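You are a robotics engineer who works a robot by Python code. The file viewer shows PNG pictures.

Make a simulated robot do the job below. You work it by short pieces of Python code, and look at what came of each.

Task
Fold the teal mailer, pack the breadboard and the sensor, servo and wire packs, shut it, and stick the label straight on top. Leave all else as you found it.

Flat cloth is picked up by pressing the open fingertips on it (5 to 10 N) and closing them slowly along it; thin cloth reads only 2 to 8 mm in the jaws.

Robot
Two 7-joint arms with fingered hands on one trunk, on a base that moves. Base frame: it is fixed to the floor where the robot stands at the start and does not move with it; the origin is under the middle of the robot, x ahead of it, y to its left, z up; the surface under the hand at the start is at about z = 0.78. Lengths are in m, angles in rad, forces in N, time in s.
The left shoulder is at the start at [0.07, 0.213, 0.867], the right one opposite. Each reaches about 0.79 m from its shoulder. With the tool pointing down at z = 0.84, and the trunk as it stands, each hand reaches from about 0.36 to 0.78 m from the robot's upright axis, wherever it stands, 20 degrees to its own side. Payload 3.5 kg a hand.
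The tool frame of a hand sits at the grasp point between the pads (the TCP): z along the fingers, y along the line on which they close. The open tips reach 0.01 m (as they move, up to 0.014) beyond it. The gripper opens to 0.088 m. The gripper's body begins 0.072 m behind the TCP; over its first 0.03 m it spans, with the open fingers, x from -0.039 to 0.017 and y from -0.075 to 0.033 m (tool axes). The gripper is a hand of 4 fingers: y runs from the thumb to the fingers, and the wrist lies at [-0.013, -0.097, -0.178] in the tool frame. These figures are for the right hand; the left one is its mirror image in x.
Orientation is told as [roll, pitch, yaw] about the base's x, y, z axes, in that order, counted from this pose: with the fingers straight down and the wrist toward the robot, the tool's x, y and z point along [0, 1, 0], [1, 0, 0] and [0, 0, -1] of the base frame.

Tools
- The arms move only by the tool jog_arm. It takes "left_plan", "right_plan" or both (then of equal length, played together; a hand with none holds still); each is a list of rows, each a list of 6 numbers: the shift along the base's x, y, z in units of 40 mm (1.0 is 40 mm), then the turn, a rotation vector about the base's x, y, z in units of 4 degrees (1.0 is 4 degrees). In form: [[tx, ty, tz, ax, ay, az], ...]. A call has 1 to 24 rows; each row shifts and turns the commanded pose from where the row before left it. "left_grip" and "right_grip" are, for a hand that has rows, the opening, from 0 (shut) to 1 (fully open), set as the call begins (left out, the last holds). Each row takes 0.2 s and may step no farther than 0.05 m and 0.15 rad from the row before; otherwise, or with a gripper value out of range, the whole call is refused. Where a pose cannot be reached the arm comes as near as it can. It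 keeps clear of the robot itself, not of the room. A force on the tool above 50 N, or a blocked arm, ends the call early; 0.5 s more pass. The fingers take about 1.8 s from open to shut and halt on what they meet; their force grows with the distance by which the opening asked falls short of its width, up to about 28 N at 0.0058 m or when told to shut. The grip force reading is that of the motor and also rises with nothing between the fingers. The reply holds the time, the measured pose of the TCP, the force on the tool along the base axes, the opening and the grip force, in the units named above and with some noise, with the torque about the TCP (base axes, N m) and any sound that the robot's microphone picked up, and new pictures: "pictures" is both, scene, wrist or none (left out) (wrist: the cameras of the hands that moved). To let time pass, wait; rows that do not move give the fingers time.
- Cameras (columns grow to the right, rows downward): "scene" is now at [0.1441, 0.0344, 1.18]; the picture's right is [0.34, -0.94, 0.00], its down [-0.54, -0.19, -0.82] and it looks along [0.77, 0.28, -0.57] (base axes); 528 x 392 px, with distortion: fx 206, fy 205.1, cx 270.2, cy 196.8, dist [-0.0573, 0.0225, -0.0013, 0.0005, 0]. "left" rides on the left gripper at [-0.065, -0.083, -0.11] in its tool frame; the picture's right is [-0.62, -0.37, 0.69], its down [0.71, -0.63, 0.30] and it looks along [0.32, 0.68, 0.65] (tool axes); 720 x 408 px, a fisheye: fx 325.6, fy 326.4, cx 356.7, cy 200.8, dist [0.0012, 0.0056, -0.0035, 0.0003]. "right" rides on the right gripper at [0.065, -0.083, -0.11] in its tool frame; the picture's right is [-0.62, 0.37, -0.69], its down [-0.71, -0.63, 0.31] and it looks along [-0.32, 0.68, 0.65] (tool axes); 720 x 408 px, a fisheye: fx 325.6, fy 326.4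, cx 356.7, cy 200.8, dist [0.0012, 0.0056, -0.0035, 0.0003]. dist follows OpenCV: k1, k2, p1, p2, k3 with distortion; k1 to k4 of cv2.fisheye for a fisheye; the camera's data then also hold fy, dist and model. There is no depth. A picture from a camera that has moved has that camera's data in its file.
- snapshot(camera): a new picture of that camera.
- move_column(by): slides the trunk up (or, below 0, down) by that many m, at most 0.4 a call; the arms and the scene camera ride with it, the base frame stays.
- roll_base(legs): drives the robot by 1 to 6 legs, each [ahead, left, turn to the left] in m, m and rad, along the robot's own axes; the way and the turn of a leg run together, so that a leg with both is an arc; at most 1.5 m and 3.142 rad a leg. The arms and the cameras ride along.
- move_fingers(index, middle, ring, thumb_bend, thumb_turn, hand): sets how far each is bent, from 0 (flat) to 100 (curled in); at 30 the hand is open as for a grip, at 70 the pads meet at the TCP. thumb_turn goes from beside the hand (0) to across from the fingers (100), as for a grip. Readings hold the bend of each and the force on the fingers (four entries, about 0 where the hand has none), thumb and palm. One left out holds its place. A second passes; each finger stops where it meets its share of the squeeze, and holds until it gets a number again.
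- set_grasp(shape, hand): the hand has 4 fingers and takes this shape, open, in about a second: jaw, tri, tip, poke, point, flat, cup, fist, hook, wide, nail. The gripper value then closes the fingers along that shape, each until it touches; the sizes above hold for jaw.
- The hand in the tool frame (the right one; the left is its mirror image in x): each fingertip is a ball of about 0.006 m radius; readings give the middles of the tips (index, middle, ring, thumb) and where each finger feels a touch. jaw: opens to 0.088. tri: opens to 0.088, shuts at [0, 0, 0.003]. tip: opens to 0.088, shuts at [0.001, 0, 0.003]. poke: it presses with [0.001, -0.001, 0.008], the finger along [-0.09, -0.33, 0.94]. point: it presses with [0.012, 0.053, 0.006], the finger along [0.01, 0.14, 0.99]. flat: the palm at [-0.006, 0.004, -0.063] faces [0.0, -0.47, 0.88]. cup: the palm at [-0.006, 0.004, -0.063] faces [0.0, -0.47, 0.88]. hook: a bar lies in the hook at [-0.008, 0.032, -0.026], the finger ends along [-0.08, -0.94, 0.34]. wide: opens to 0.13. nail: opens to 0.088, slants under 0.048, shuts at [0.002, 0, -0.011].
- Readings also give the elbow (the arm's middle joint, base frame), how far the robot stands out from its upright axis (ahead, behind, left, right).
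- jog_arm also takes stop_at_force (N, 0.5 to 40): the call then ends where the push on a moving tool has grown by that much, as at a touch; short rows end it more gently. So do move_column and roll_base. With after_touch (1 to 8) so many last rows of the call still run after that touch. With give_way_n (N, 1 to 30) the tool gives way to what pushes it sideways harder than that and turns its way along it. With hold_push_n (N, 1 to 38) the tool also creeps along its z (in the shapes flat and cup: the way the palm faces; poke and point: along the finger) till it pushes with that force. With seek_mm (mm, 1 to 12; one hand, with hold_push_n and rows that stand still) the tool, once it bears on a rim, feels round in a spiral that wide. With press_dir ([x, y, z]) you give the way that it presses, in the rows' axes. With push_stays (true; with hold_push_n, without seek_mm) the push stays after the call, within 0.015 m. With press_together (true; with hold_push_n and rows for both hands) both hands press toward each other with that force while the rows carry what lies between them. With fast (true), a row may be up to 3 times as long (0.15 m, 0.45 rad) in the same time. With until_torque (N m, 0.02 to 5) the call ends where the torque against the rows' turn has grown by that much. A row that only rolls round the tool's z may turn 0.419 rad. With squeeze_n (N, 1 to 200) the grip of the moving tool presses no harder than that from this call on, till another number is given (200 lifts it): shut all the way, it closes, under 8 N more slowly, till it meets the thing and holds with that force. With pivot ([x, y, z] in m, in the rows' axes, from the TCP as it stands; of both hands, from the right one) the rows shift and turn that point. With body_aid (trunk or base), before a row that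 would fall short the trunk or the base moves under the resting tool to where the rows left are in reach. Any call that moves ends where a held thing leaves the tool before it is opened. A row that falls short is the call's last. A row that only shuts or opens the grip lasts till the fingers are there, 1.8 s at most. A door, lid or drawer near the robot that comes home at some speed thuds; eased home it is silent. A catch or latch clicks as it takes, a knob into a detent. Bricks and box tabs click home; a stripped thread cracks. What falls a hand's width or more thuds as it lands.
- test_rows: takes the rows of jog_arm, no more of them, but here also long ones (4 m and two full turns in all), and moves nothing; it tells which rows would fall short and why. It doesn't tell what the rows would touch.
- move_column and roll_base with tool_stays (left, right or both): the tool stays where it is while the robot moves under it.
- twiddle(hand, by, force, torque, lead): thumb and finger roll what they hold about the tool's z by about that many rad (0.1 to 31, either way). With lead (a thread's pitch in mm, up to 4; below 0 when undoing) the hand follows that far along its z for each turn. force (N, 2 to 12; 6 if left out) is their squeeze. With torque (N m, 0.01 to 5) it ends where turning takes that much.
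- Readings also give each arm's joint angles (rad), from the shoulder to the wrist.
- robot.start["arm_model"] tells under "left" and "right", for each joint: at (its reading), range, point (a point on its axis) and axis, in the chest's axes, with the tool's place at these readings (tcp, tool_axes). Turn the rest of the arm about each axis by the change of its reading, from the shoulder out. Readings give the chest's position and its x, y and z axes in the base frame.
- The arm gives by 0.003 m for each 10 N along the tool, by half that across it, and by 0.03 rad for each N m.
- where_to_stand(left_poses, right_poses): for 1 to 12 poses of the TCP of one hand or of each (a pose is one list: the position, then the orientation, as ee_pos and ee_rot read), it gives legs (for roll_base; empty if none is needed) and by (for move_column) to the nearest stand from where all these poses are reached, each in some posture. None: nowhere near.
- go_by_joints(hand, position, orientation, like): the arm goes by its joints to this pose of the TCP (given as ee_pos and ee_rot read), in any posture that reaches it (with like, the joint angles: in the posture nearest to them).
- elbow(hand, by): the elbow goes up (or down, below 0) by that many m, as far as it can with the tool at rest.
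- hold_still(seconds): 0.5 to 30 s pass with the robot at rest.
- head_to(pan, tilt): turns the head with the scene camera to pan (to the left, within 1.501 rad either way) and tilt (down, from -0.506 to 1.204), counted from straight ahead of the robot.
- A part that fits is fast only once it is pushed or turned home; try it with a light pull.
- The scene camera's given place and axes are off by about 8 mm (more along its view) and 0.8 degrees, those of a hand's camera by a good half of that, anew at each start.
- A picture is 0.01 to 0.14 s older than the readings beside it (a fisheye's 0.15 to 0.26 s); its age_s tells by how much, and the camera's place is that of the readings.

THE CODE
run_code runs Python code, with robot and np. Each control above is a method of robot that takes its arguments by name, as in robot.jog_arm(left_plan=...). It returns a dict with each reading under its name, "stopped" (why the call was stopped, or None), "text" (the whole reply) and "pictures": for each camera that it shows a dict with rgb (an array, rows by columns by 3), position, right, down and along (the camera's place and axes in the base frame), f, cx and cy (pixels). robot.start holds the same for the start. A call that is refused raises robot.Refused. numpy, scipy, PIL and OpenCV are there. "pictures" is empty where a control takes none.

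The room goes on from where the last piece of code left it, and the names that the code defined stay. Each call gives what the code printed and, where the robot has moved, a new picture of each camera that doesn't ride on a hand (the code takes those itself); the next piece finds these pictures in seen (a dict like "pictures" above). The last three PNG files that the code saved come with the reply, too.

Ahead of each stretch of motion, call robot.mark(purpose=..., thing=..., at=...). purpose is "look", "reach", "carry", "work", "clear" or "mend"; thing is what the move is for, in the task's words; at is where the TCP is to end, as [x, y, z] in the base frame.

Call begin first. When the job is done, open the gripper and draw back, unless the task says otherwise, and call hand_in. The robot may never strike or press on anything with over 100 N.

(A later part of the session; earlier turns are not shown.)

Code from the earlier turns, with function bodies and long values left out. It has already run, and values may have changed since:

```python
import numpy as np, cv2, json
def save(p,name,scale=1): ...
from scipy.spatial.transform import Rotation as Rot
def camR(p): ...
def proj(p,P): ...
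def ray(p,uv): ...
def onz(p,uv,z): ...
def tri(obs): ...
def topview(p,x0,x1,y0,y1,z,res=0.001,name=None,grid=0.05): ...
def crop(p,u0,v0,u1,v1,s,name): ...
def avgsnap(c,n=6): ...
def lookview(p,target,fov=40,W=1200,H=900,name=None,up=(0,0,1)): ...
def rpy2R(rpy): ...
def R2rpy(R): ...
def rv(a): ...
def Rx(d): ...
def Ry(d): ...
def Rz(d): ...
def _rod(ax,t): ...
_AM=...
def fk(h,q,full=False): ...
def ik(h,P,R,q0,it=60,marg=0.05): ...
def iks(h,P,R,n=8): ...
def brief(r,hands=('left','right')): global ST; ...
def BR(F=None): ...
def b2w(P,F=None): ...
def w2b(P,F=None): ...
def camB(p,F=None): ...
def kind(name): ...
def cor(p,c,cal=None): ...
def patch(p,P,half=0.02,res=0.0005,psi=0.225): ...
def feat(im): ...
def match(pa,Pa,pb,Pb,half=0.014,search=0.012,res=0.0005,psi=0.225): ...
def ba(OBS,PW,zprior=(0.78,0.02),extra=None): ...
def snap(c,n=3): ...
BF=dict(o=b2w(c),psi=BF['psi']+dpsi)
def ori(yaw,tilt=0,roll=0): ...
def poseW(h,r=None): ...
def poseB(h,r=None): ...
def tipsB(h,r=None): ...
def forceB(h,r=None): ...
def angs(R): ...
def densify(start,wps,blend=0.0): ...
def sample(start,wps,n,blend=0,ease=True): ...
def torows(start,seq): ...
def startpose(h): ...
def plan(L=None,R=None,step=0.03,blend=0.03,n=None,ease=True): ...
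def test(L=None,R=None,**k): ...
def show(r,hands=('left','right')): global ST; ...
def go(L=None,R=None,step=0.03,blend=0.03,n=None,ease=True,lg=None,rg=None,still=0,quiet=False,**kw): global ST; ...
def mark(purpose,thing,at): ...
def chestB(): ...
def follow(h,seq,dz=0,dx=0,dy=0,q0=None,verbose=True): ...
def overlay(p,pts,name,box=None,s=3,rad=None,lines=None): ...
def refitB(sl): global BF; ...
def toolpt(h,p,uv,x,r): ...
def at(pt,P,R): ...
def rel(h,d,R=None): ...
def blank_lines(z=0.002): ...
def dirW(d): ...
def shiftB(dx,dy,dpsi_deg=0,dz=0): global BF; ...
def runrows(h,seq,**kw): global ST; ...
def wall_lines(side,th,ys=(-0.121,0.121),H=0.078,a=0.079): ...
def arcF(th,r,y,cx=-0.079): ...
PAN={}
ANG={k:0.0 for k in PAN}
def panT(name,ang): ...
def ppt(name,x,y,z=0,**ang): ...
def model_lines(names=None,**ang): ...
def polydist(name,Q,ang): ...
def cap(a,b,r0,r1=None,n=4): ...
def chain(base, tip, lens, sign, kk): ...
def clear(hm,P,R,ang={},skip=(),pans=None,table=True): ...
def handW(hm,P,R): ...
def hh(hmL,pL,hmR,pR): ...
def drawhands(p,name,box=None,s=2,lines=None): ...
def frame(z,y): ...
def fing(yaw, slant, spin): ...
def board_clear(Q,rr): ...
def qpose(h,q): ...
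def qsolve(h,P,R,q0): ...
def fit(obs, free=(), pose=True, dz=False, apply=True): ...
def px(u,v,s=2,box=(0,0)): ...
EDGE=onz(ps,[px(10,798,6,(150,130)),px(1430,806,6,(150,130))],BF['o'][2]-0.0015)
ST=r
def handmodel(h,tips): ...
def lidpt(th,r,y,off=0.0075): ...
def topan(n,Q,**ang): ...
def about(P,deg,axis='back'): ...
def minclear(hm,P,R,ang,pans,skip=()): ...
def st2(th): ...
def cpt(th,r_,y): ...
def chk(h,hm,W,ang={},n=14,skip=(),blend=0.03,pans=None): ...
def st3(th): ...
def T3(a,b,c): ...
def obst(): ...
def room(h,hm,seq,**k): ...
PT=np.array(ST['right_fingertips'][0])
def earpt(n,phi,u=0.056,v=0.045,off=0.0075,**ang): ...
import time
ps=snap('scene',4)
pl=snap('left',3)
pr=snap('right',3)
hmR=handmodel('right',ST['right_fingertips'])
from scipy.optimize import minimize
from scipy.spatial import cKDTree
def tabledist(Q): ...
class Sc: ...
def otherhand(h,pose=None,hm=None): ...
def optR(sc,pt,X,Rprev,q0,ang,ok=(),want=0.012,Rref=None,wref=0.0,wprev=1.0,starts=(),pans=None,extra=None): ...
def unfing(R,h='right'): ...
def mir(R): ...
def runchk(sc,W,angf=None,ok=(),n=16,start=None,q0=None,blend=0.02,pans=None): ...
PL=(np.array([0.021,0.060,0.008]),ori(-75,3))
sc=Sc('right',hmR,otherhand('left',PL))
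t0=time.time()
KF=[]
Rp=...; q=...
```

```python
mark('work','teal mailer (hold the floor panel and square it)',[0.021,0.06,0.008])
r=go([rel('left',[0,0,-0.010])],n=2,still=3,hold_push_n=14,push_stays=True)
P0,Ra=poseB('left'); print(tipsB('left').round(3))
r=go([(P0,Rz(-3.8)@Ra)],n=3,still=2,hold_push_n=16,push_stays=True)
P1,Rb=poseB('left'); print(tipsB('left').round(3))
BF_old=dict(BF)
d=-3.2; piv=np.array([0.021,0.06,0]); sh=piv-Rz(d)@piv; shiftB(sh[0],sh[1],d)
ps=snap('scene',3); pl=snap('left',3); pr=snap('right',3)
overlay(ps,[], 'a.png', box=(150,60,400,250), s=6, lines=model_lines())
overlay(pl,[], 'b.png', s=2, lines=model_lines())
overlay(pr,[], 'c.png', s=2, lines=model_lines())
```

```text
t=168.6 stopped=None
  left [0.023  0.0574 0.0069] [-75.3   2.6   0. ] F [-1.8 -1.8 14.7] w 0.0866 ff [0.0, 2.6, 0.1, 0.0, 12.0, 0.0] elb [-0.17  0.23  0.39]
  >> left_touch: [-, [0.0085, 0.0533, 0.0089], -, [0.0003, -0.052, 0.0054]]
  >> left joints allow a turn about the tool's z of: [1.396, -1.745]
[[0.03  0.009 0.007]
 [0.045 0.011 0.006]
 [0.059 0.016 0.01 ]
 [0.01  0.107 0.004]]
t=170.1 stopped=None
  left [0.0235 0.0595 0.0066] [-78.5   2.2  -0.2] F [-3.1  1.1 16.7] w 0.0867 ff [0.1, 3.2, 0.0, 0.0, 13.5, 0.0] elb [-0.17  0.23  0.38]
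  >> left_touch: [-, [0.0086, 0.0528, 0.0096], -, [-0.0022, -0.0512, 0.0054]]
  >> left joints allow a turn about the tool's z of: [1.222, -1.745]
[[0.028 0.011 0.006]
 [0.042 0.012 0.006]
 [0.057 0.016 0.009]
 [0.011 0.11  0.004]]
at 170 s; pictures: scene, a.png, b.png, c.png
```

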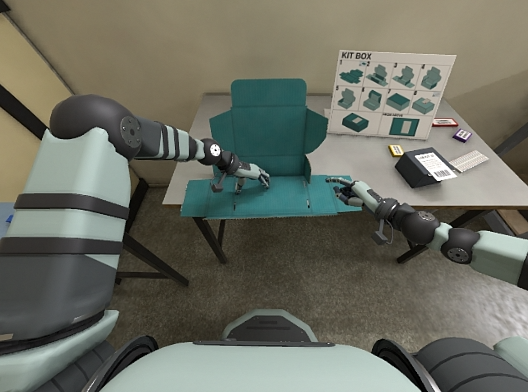

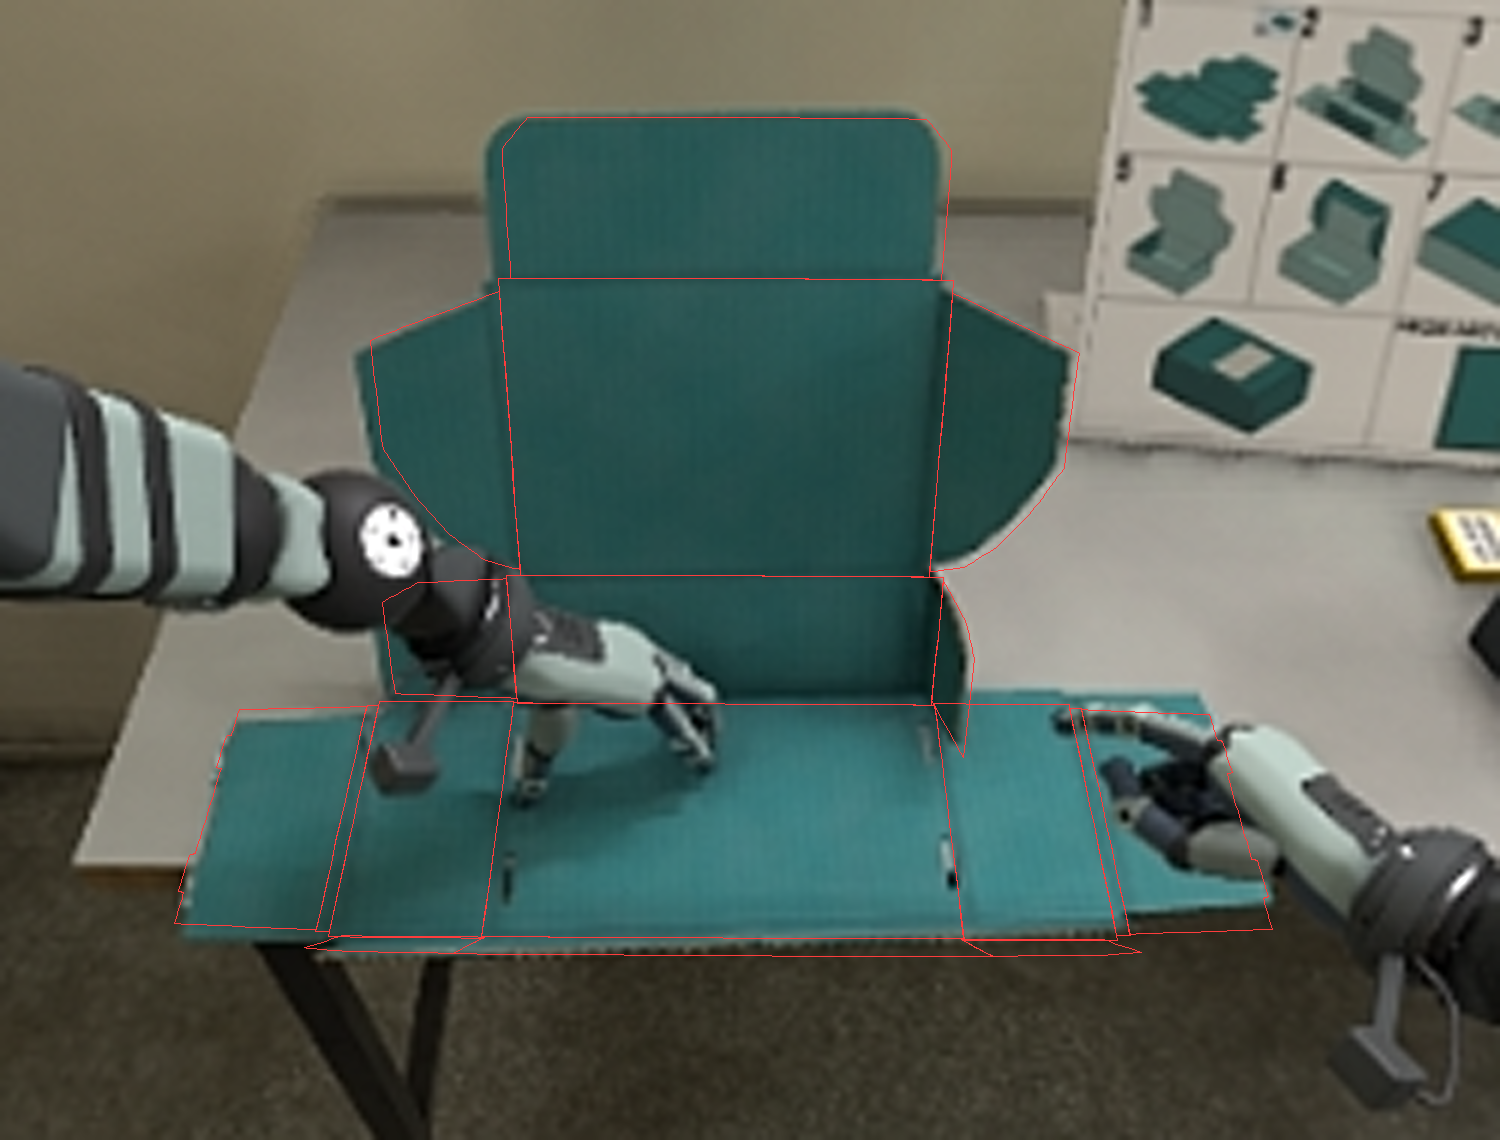

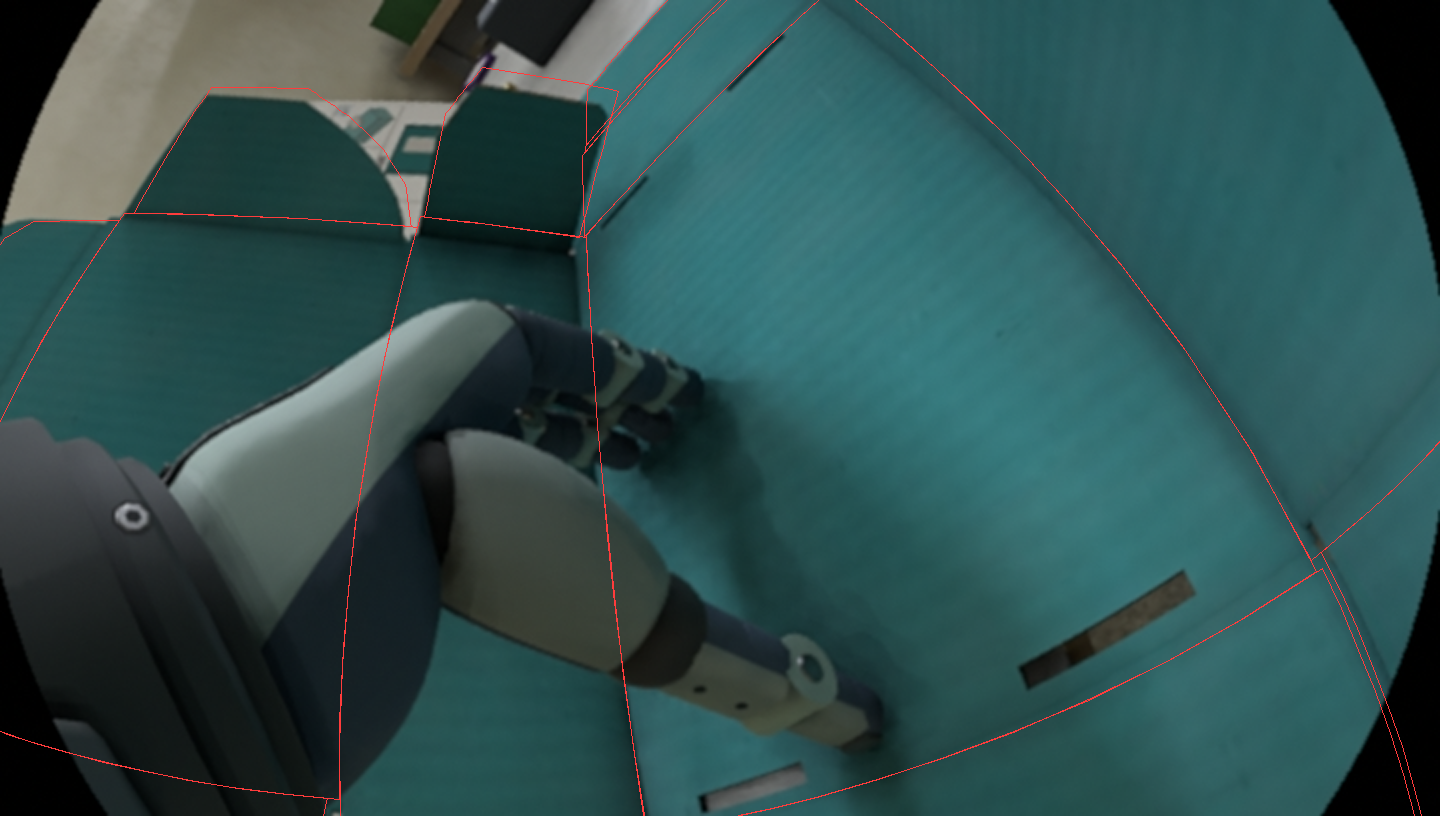

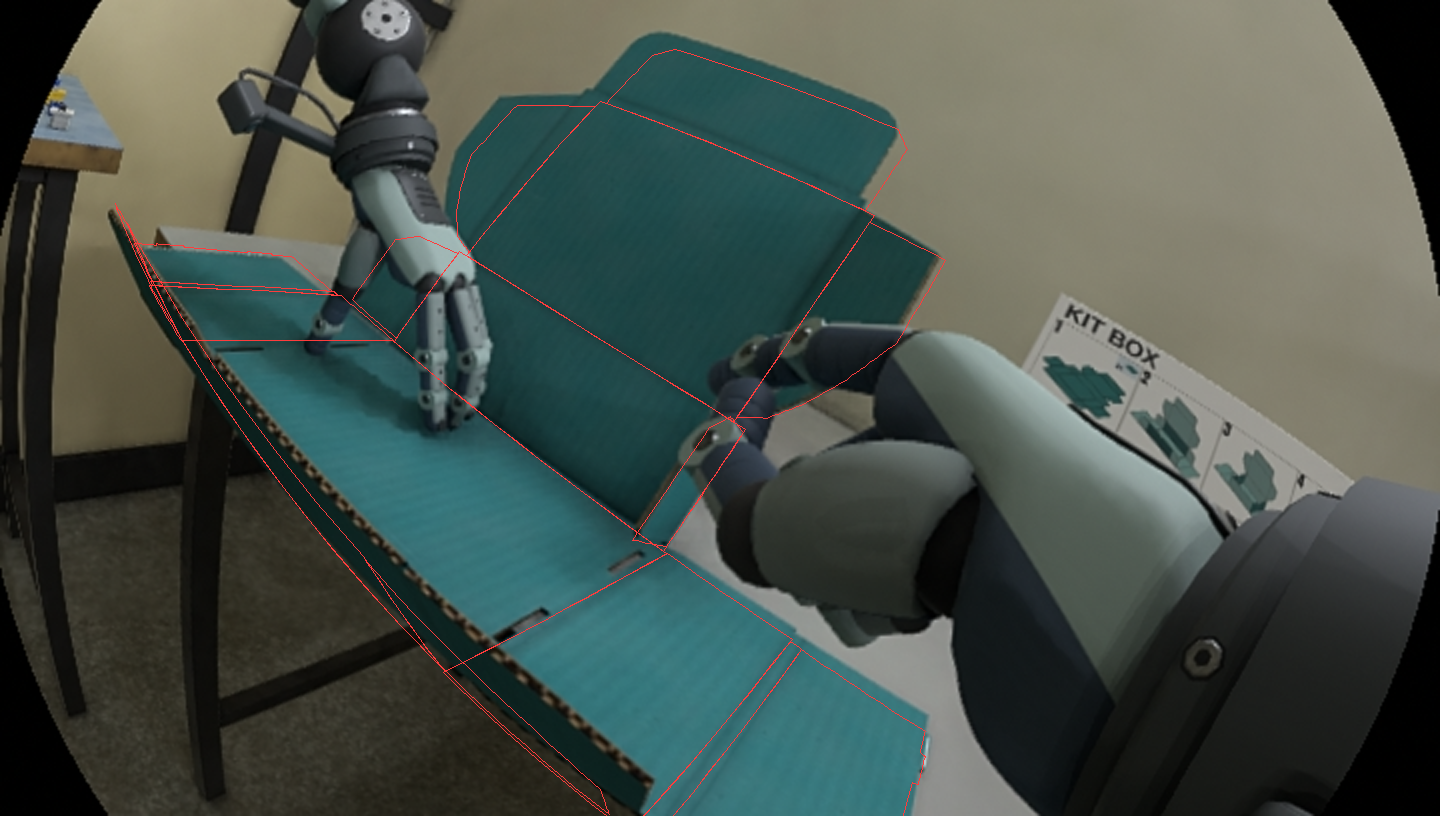

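```python
BF=dict(BF_old)
P0,Ra=poseB('left'); a=angs(Ra)
r=go([(P0,ori(a[0],a[1]-1.6,a[2]))],n=1,still=3,hold_push_n=18,push_stays=True)
print(tipsB('left').round(3))
hmL=handmodel('left',ST['left_fingertips'])
sc=Sc('right',hmR,otherhand('left'))
def fw(th,y): return ppt('front',-0.079-0.066,y,-0.0077,front=th)
for y in (0.04,-0.03):
  q=np.array(ST['right_joint angles'])
  for th,o in ((44,(55,18,165)),(70,(50,20,175)),(95,(46,26,180)),(120,(44,34,182)),(140,(42,44,182))):
    P,R=at(PT,fw(th,y),fing(*o)); q,e,mg,D=sc.ev(P,R,q,dict(front=max(th,54)),[('idxtip','front')]); print(y,th,round(e,4),mg.min().round(2),mg.argmin()+1,sc.worst(D,3))
```

```text
t=171.3 stopped=None
  left [0.023  0.0596 0.0076] [-78.5   1.8   0.1] F [-3.1 -0.  18.8] w 0.0823 ff [0.1, 8.2, 0.0, 0.0, 10.4, 0.1] elb [-0.17  0.23  0.39]
  >> left_touch: [-, [0.008, 0.0536, 0.0092], -, [-0.0007, -0.0539, 0.0061]]
  >> left joints allow a turn about the tool's z of: [1.222, -1.571]
[[0.028 0.011 0.007]
 [0.042 0.012 0.006]
 [0.056 0.016 0.01 ]
 [0.014 0.109 0.005]]
0.04 44 0.0001 0.1 5 [(9.4, 'front', 'idx'), (53.0, 'base', 'ring'), (70.9, 'fearR', 'palm')]
0.04 70 0.0 0.16 5 [(1.8, 'front', 'idx'), (45.8, 'base', 'ring'), (63.7, 'fearR', 'palm')]
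0.04 95 0.0001 0.28 5 [(5.6, 'front', 'ring'), (40.6, 'base', 'ring'), (65.3, 'fearR', 'palm')]
0.04 120 0.0002 0.46 4 [(6.2, 'front', 'ring'), (34.1, 'base', 'thumb'), (51.8, 'table', 'ring')]
0.04 140 0.0 0.44 4 [(11.5, 'front', 'ring'), (29.4, 'base', 'thumb'), (39.5, 'other', 'idx')]
-0.03 44 0.0 0.1 5 [(9.4, 'front', 'idx'), (19.7, 'fearR', 'ring'), (53.0, 'base', 'ring')]
-0.03 70 0.0 0.17 5 [(1.8, 'front', 'idx'), (13.1, 'fearR', 'palm'), (45.8, 'base', 'ring')]
-0.03 95 0.0 0.3 5 [(5.6, 'front', 'ring'), (22.1, 'fearR', 'palm'), (40.6, 'base', 'ring')]
-0.03 120 0.0001 0.45 4 [(6.2, 'front', 'ring'), (19.5, 'fearR', 'ring'), (34.1, 'base', 'thumb')]
-0.03 140 0.0 0.43 4 [(11.5, 'front', 'ring'), (21.3, 'fearR', 'ring'), (29.4, 'base', 'thumb')]
at 171 s; pictures: scene
```

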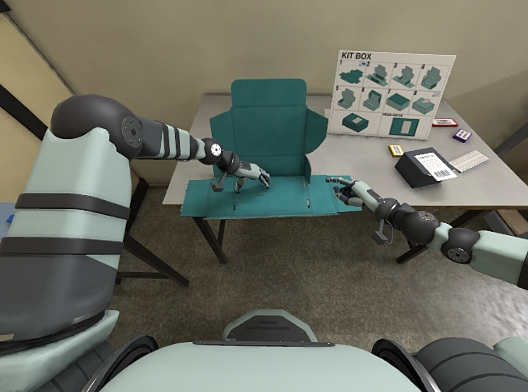

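```python
y=0.04
K=[(40,(55,22,165)),(55,(52,22,170)),(70,(50,22,175)),(83,(48,24,178)),(95,(46,27,180)),(108,(45,31,181)),(120,(44,36,182)),(130,(43,41,182))]
W0=[at(PT,[-0.125,-0.05,0.10],fing(56,30,155)),at(PT,[-0.158,0.02,0.062],fing(55,24,163)),at(PT,fw(38,y)+[-0.004,0,0],fing(*K[0][1]))]
W1=[at(PT,fw(th,y),fing(*o)) for th,o in K[1:]]
q=runchk(sc,W0,{},n=14)
print(clear(hmL,*poseB('left'),dict(front=142),pans=['front','fearL'],table=False)[:2])
test(R=W0+W1)
```

```text
right worst (15.0, 'front', 'ring') | clr [49.3, 42.9, 32.7, 24.7, 19.5, 16.8, 15.7, 15.0, 17.1, 19.0, 22.6, 20.0, 18.3, 18.4] | jm 0.13 err 0.0
[(20.6, 'thumb', 'front'), (27.8, 'thumb', 'fearL')]
14 rows: every row is in reach
right fingertips at the last pose, as now bent (base frame): [[0.403, 0.628, 0.838], [0.382, 0.553, 0.836], [0.391, 0.542, 0.839], [0.382, 0.599, 0.837]]
at 171 s; pictures: scene
```

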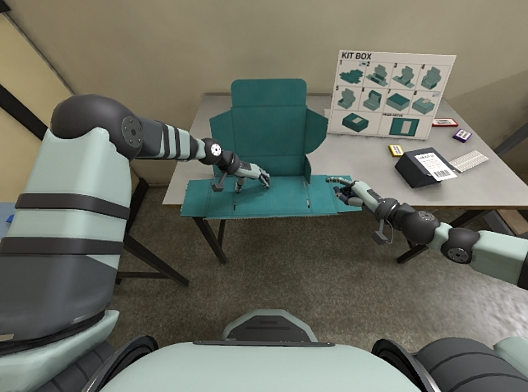

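```python
mark('reach','teal mailer (front wall)',W0[-1][0])
r=go(R=W0,step=0.035,blend=0.03)
mark('work','teal mailer (crease the front wall)',W1[-1][0])
r=go(R=W1,n=8,blend=0.01,still=2)
W2=[at(PT,fw(136,y),fing(42,44,182)),at(PT,fw(143,y),fing(42,47,182))]
r=go(R=W2,n=5,ease=False,blend=0,stop_at_force=4)
print(tipsB('right')[0])
ps=snap('scene',3); pl=snap('left',3); pr=snap('right',3)
overlay(ps,[], 'a.png', box=(150,60,400,250), s=6, lines=model_lines(front=140))
overlay(pl,[], 'b.png', s=2, lines=model_lines(front=140))
overlay(pr,[], 'c.png', s=2, lines=model_lines(front=140))
```

```text
t=173.4 stopped=None
  right [-0.1579  0.021  -0.0122] [27.  56.4 26.1] F [ 0.1 -0.   0.6] w 0.0806 ff [0.0, 0.0, 0.0, 0.1, 0.1, 0.0] elb [-0.29 -0.36  0.13]
  >> left_touch: [-, [0.0087, 0.0515, 0.0095], -, [-0.0007, -0.0536, 0.0066]]
  >> right joints allow a turn about the tool's z of: [1.396, -2.094]
t=175.8 stopped=None
  right [-0.0626  0.0046  0.022 ] [46.  41.2 -2.4] F [-2.8  1.5  0.8] w 0.0806 ff [2.9, 0.0, 0.1, 0.1, 0.1, 0.1] elb [-0.25 -0.37  0.23]
  >> left_touch: [-, [0.0081, 0.0524, 0.0092], -, [-0.0023, -0.0541, 0.0059]]
  >> right_touch: [[0.009, 0.058, 0.0036], -, -, -]
  >> right joints allow a turn about the tool's z of: [0.873, -2.618]
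t=177.4 stopped=None
  right [-0.0564  0.0028  0.017 ] [44.4 35.6 -1.6] F [-3.9 -0.4  3.5] w 0.0 ff [5.0, 0.0, 0.1, 0.0, 0.1, 0.0] elb [-0.25 -0.37  0.26]
  >> left_touch: [-, [0.0084, 0.0529, 0.0087], -, [-0.0042, -0.0545, 0.0061]]
  >> right_touch: [[0.0089, 0.0567, 0.0038], -, -, -]
  >> right joints allow a turn about the tool's z of: [1.92, -2.618]
[-0.033   0.042   0.0487]
at 182 s; pictures: scene, a.png, b.png, c.png
```

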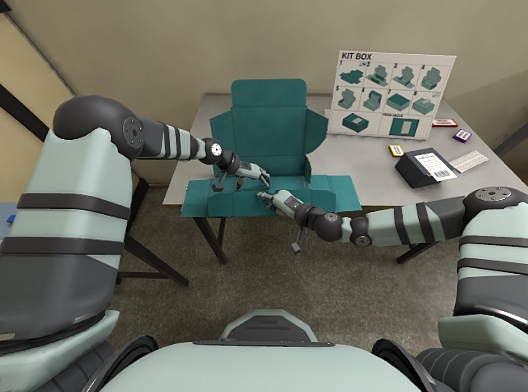

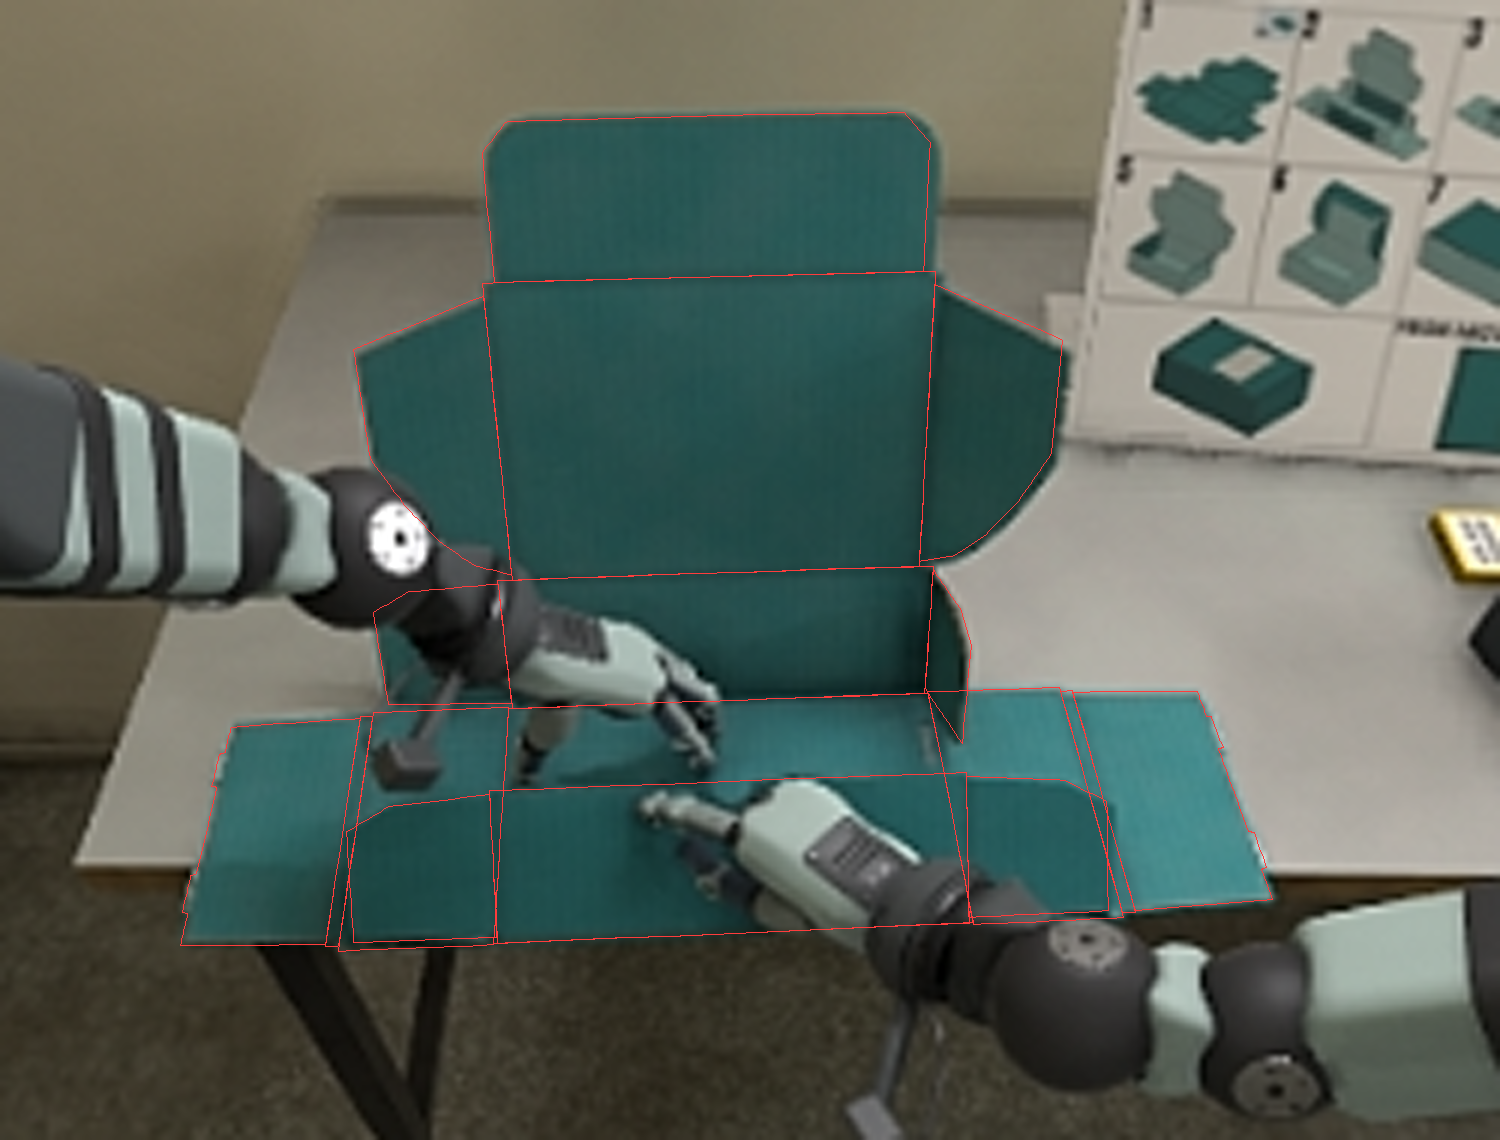

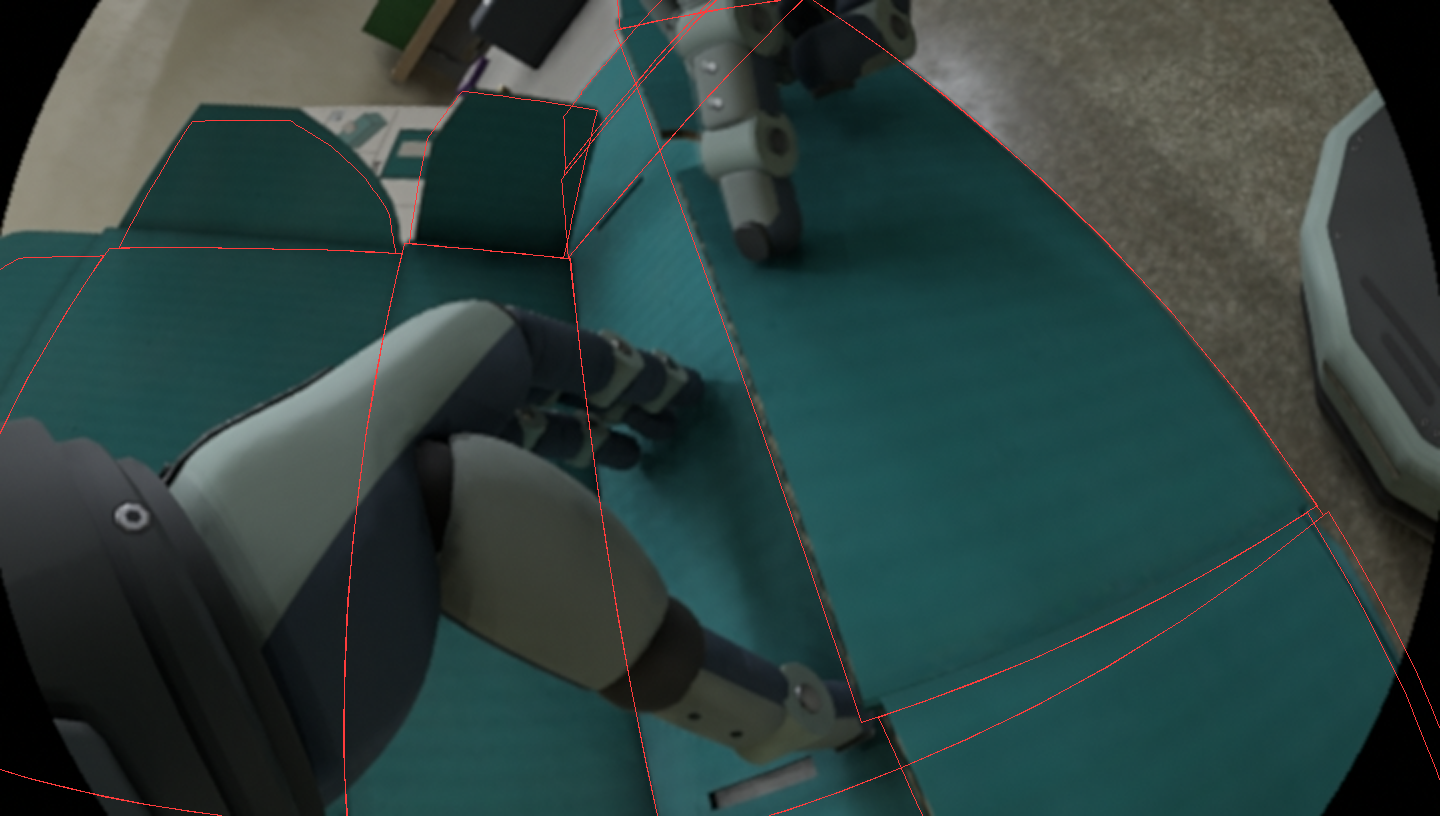

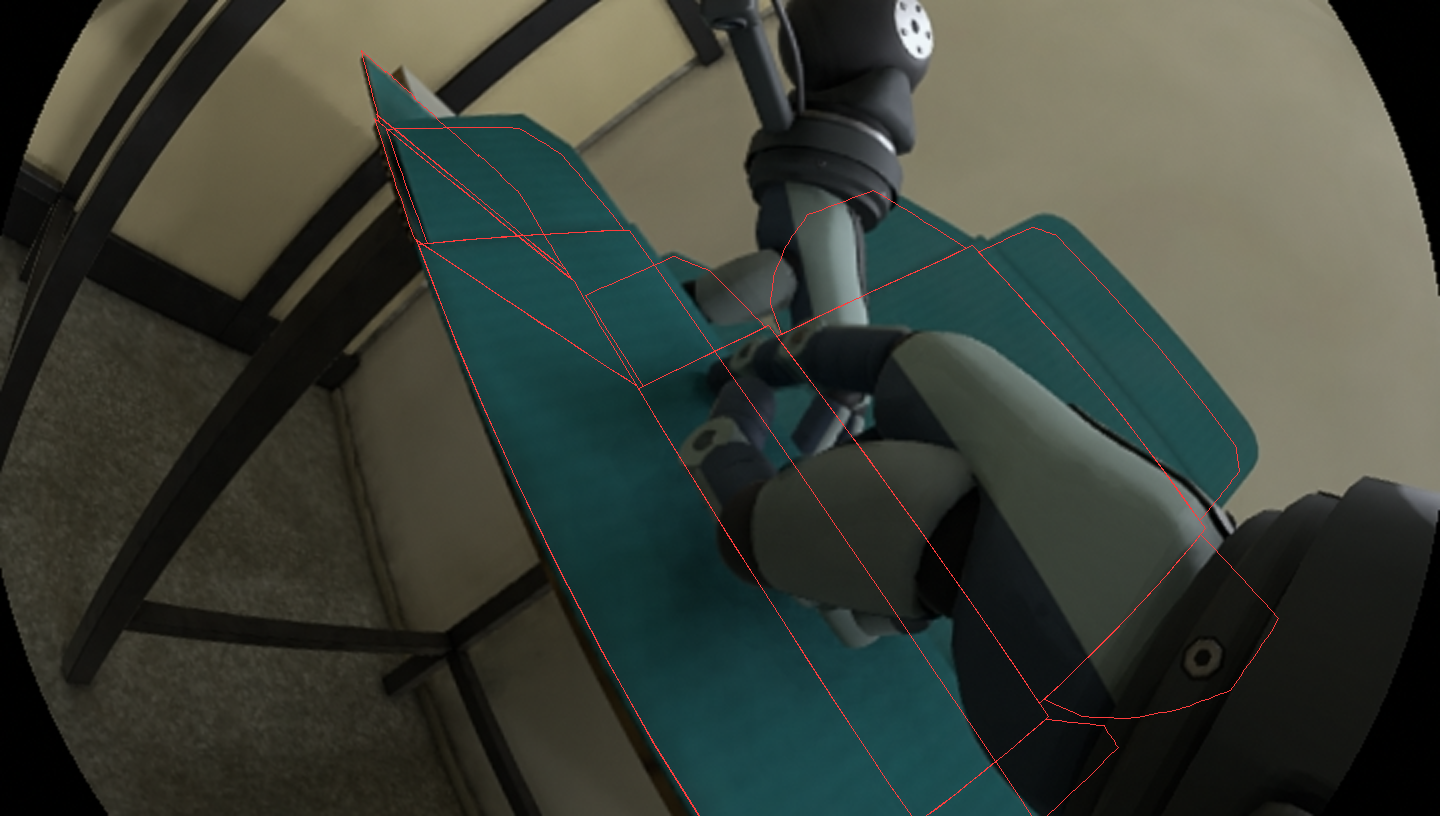

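```python
ANG['front']=76; ANG['back']=68; ANG['lid']=1
sc=Sc('right',hmR,otherhand('left'))
Rp=fing(55,25,165); q=np.array(ST['right_joint angles']); KE2=[]
for phi,v in ((-14,0.05),(15,0.05),(45,0.05),(75,0.05),(100,0.05),(122,0.05),(142,0.05)):
    X=earpt('fearR',phi,u=0.054,v=v)
    Rp,q,info=optR(sc,PT,X,Rp,q,dict(fearR=max(phi,0)),ok=[('idxtip','fearR')],want=0.009,wprev=0.6); KE2.append((phi,X,Rp)); print(phi,X.round(3),unfing(Rp),info)
```

```text
-14 [-0.111 -0.172  0.044] [ 55.  26. 165.] (np.float64(0.0), np.float64(0.0), 0.44, 5, [(13.4, 'fearR', 'idx'), (43.1, 'inR', 'ring')])
15 [-0.085 -0.175  0.05 ] [ 43.  21. 175.] (np.float64(0.5), np.float64(0.0001), 0.24, 5, [(5.4, 'fearR', 'idx'), (31.2, 'inR', 'ring')])
45 [-0.059 -0.164  0.056] [ 44.  19. 174.] (np.float64(0.0), np.float64(0.0), 0.25, 5, [(8.0, 'fearR', 'idx'), (16.8, 'inR', 'ring')])
75 [-0.042 -0.142  0.061] [ 46.  18. 172.] (np.float64(0.0), np.float64(0.0), 0.25, 5, [(8.5, 'fearR', 'idx'), (16.2, 'outR', 'thumb')])
100 [-0.038 -0.119  0.062] [ 52.  16. 167.] (np.float64(0.1), np.float64(0.0), 0.25, 5, [(8.0, 'fearR', 'idx'), (12.7, 'outR', 'thumb')])
122 [-0.043 -0.099  0.061] [ 66.  22. 165.] (np.float64(0.2), np.float64(0.0), 0.42, 5, [(7.3, 'fearR', 'idx'), (8.9, 'inR', 'wrist')])
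142 [-0.053 -0.083  0.058] [ 85.  30. 163.] (np.float64(0.4), np.float64(0.0), 0.58, 5, [(7.4, 'fearR', 'thumbtip'), (9.2, 'inR', 'wrist')])
at 182 s; pictures: none, as the robot has not moved
```

```python
KE2=[(-16,(58,28,160)),(15,(52,27,166)),(45,(52,27,165)),(75,(55,28,160)),(100,(62,30,155)),(122,(75,34,150)),(143,(90,38,148))]
q=np.array(ST['right_joint angles']); WE=[]
for phi,o in KE2:
    P,R=at(PT,earpt('fearR',phi,u=0.052,v=0.05),fing(*o)); WE.append((P,R)); q,e,mg,D=sc.ev(P,R,q,dict(fearR=max(phi,0)),[('idxtip','fearR')]); print(phi,round(e,4),mg.min().round(2),mg.argmin()+1,sc.worst(D,3))
WB=[at(PT,fw(th,0.04),fing(*o)) for th,o in ((120,(44,36,182)),(100,(46,29,180)),(80,(49,24,175)))]+[at(PT,fw(62,0.03),fing(52,23,170)),at(PT,fw(52,-0.03),fing(55,24,166)),at(PT,fw(54,-0.13),fing(57,27,162)),WE[0]]
runchk(sc,WB[3:],{},start=WB[3],n=12)
test(R=WB)
```

```text
-16 0.0 0.56 5 [(13.6, 'fearR', 'idx'), (43.6, 'front', 'idxtip'), (44.4, 'inR', 'ring')]
15 0.0 0.49 5 [(3.0, 'fearR', 'idx'), (31.8, 'inR', 'ring'), (38.3, 'brR', 'ring')]
45 0.0 0.52 5 [(6.3, 'fearR', 'idx'), (22.0, 'inR', 'ring'), (27.5, 'brR', 'ring')]
75 0.0 0.59 5 [(7.8, 'fearR', 'idx'), (24.0, 'brR', 'ring'), (24.1, 'inR', 'ring')]
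100 0.0 0.66 4 [(8.1, 'fearR', 'idx'), (23.0, 'front', 'thumb'), (26.4, 'outR', 'ring')]
122 0.0 0.73 4 [(8.2, 'fearR', 'idx'), (12.7, 'front', 'thumb'), (29.7, 'outR', 'ring')]
143 0.0 0.87 4 [(5.3, 'fearR', 'thumb'), (6.8, 'front', 'thumb'), (32.1, 'outR', 'ring')]
right worst (13.2, 'fearR', 'idxtip') | clr [16.8, 19.1, 21.9, 24.8, 25.1, 24.7, 24.2, 23.8, 22.7, 19.2, 15.7, 13.2] | jm 0.32 err 0.0
12 rows: every row is in reach
right fingertips at the last pose, as now bent (base frame): [[0.393, 0.408, 0.825], [0.374, 0.336, 0.803], [0.383, 0.325, 0.801], [0.374, 0.379, 0.82]]
at 184 s; pictures: scene
```

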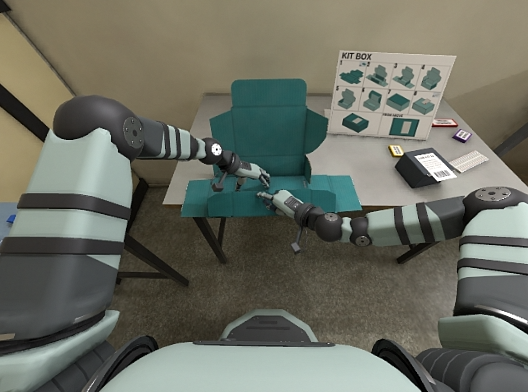

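```python
mark('reach','teal mailer (front-right ear)',WB[-1][0])
r=go(R=WB,step=0.028,blend=0.015)
ps=snap('scene',2); pl=snap('left',2); pr=snap('right',2)
overlay(ps,[], 'a.png', box=(150,60,400,250), s=6, lines=model_lines())
overlay(pl,[], 'b.png', s=2, lines=model_lines())
overlay(pr,[], 'c.png', s=2, lines=model_lines())
```

```text
t=187.4 stopped=None
  right [-0.1336 -0.1906  0.0001] [26.9 49.2 27.4] F [-0.2  0.6 -0.5] w 0.0806 ff [0.0, 0.0, 0.0, 0.0, 0.0, 0.0] elb [-0.39 -0.46  0.23]
  >> left_touch: [-, [0.0082, 0.0518, 0.0101], -, [-0.0025, -0.0553, 0.0063]]
  >> right joints allow a turn about the tool's z of: [1.571, -2.094]
at 190 s; pictures: scene, a.png, b.png, c.png
```

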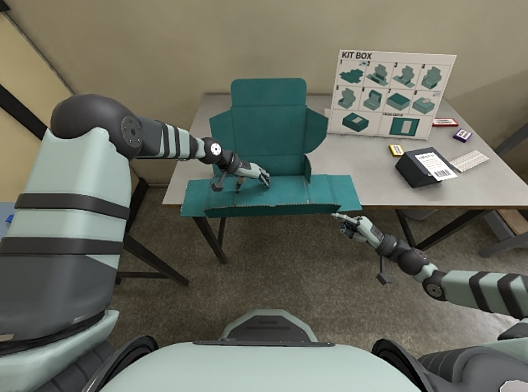

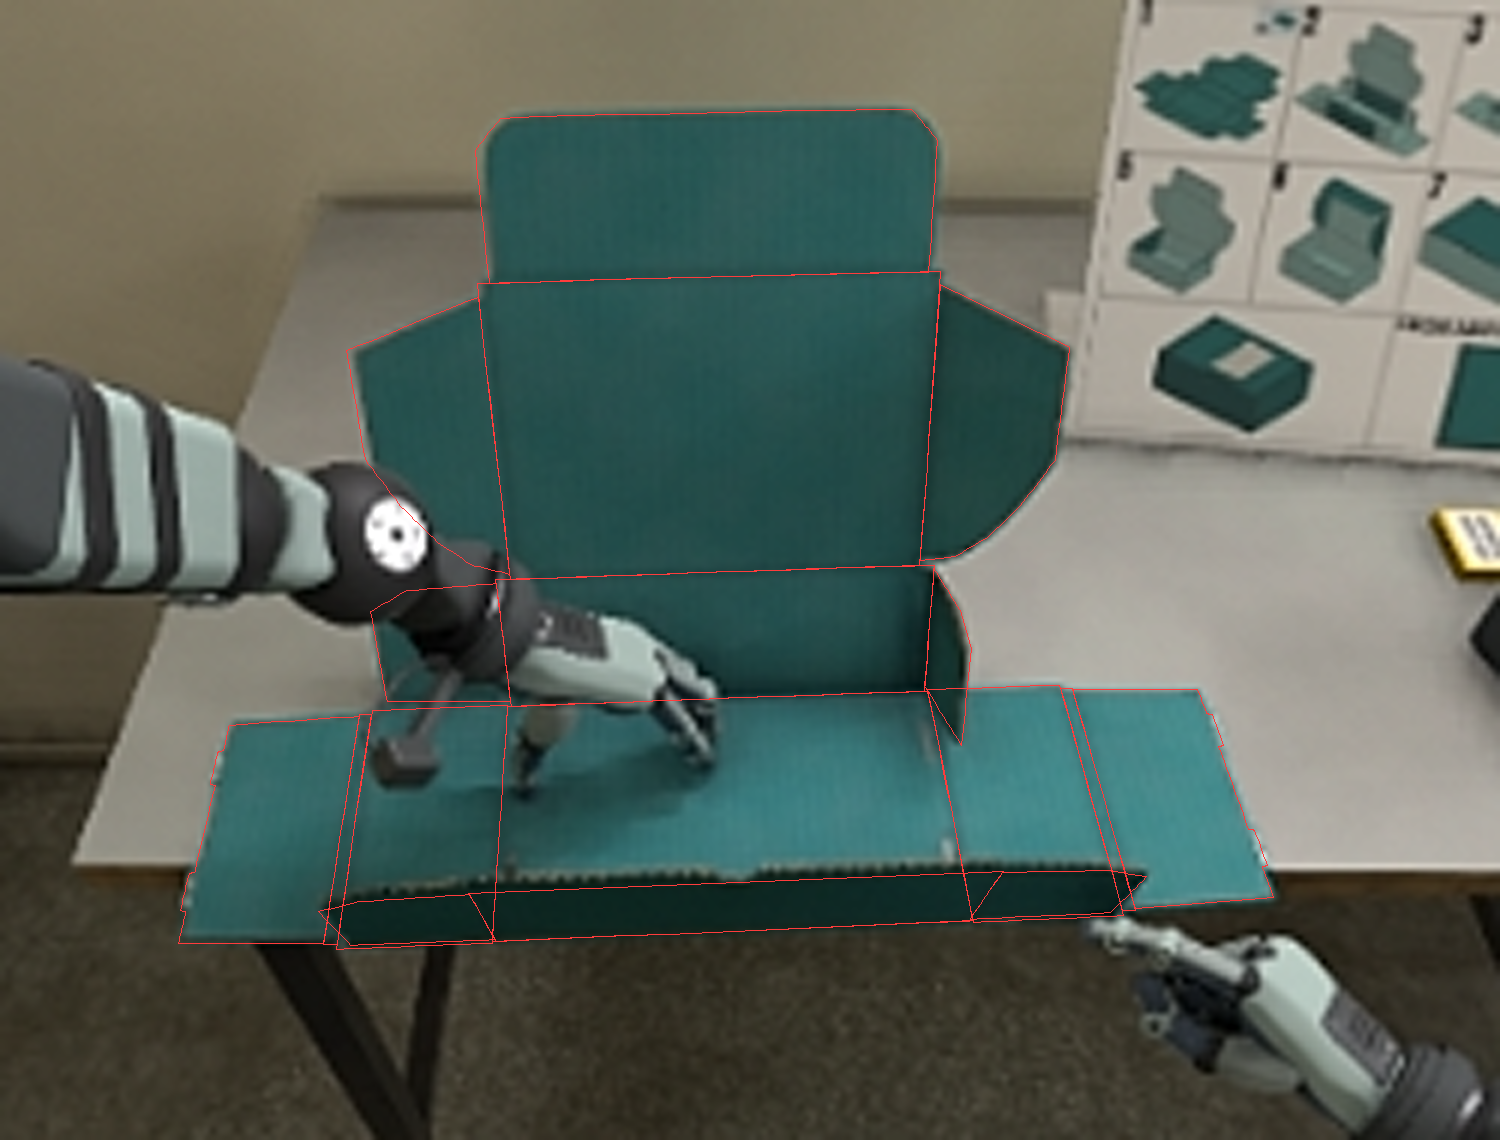

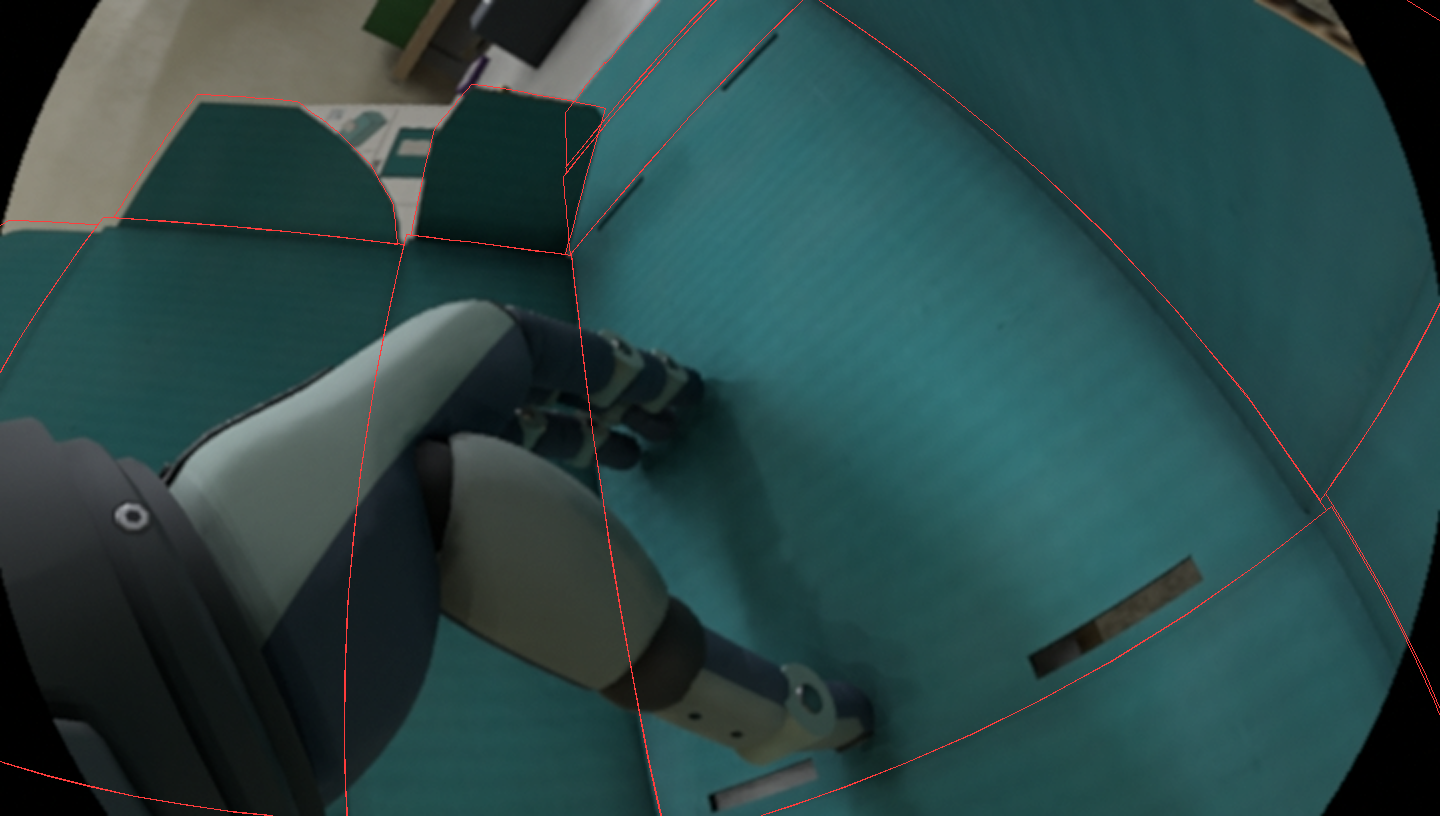

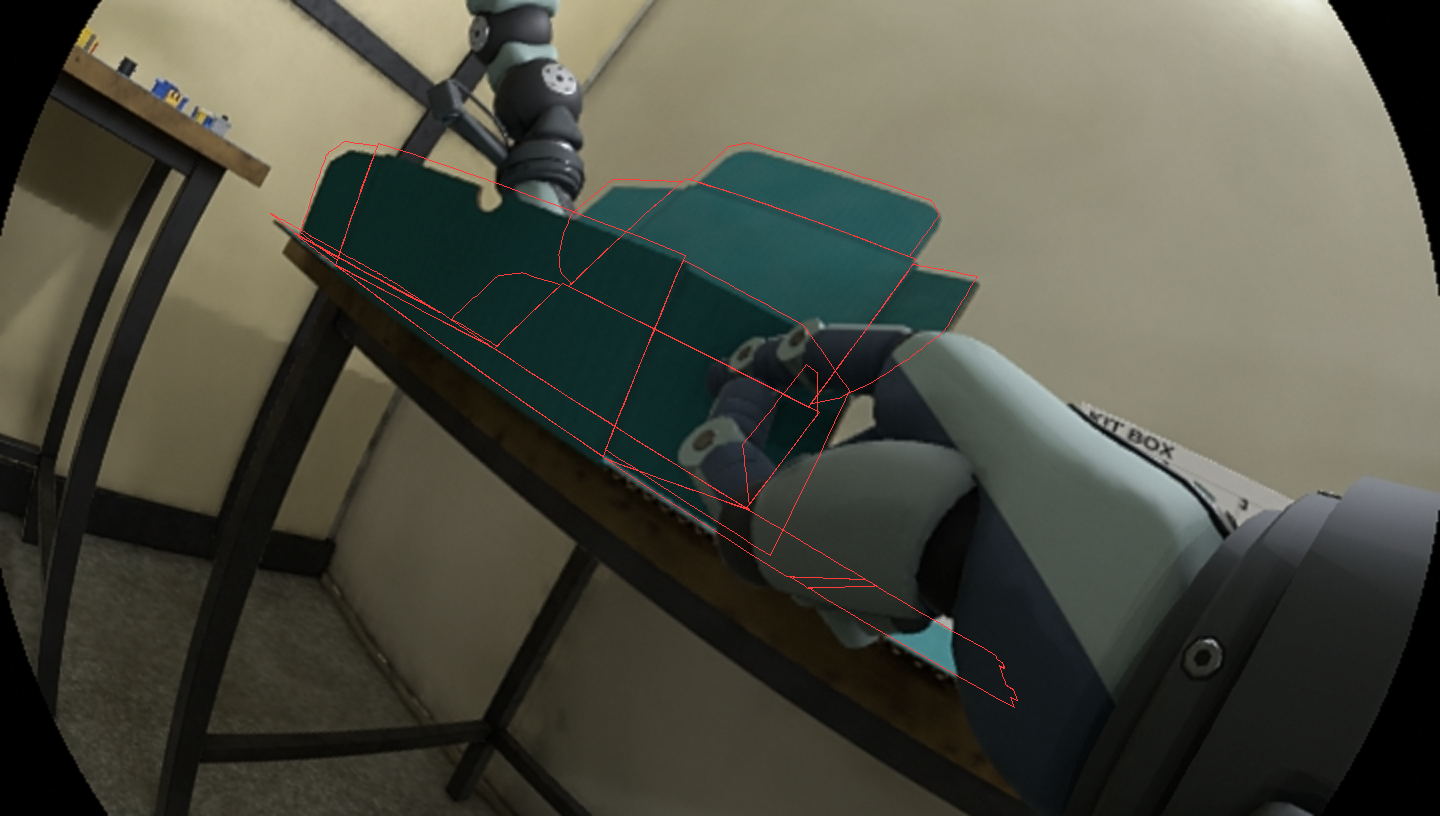

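```python
ANG['front']=80; ANG['back']=67; ANG['lid']=1
KE3=[(15,(52,27,166),82),(45,(52,27,165),82),(75,(55,28,160),81),(100,(62,30,155),80),(122,(75,34,150),79),(143,(90,38,148),78)]
WE=[at(PT,earpt('fearR',phi,u=0.052,v=0.05,front=f),fing(*o)) for phi,o,f in KE3]
mark('work','teal mailer (fold the front-right ear in)',WE[-1][0])
r=go(R=WE,n=11,blend=0.01,still=3)
ps=snap('scene',1); pl=snap('left',1); pr=snap('right',1)
overlay(ps,[], 'a.png', box=(150,60,400,250), s=6, lines=model_lines(fearR=143))
overlay(pl,[], 'b.png', s=2, lines=model_lines(fearR=143))
overlay(pr,[], 'c.png', s=2, lines=model_lines(fearR=143))
```

```text
t=193.7 stopped=None
  right [-0.0716 -0.1191  0.0211] [49.8 34.9 30.7] F [ 0.3 -0.8  0.7] w 0.0 ff [0.8, 0.0, 0.1, 0.0, 0.1, 0.1] elb [-0.29 -0.42  0.27]
  >> left_touch: [-, [0.0086, 0.052, 0.0088], -, [-0.0019, -0.0553, 0.0057]]
  >> right_touch: [[0.015, 0.0526, 0.0041], -, -, -]
  >> right joints allow a turn about the tool's z of: [5.236, -2.443]
at 195 s; pictures: scene, a.png, b.png, c.png
```

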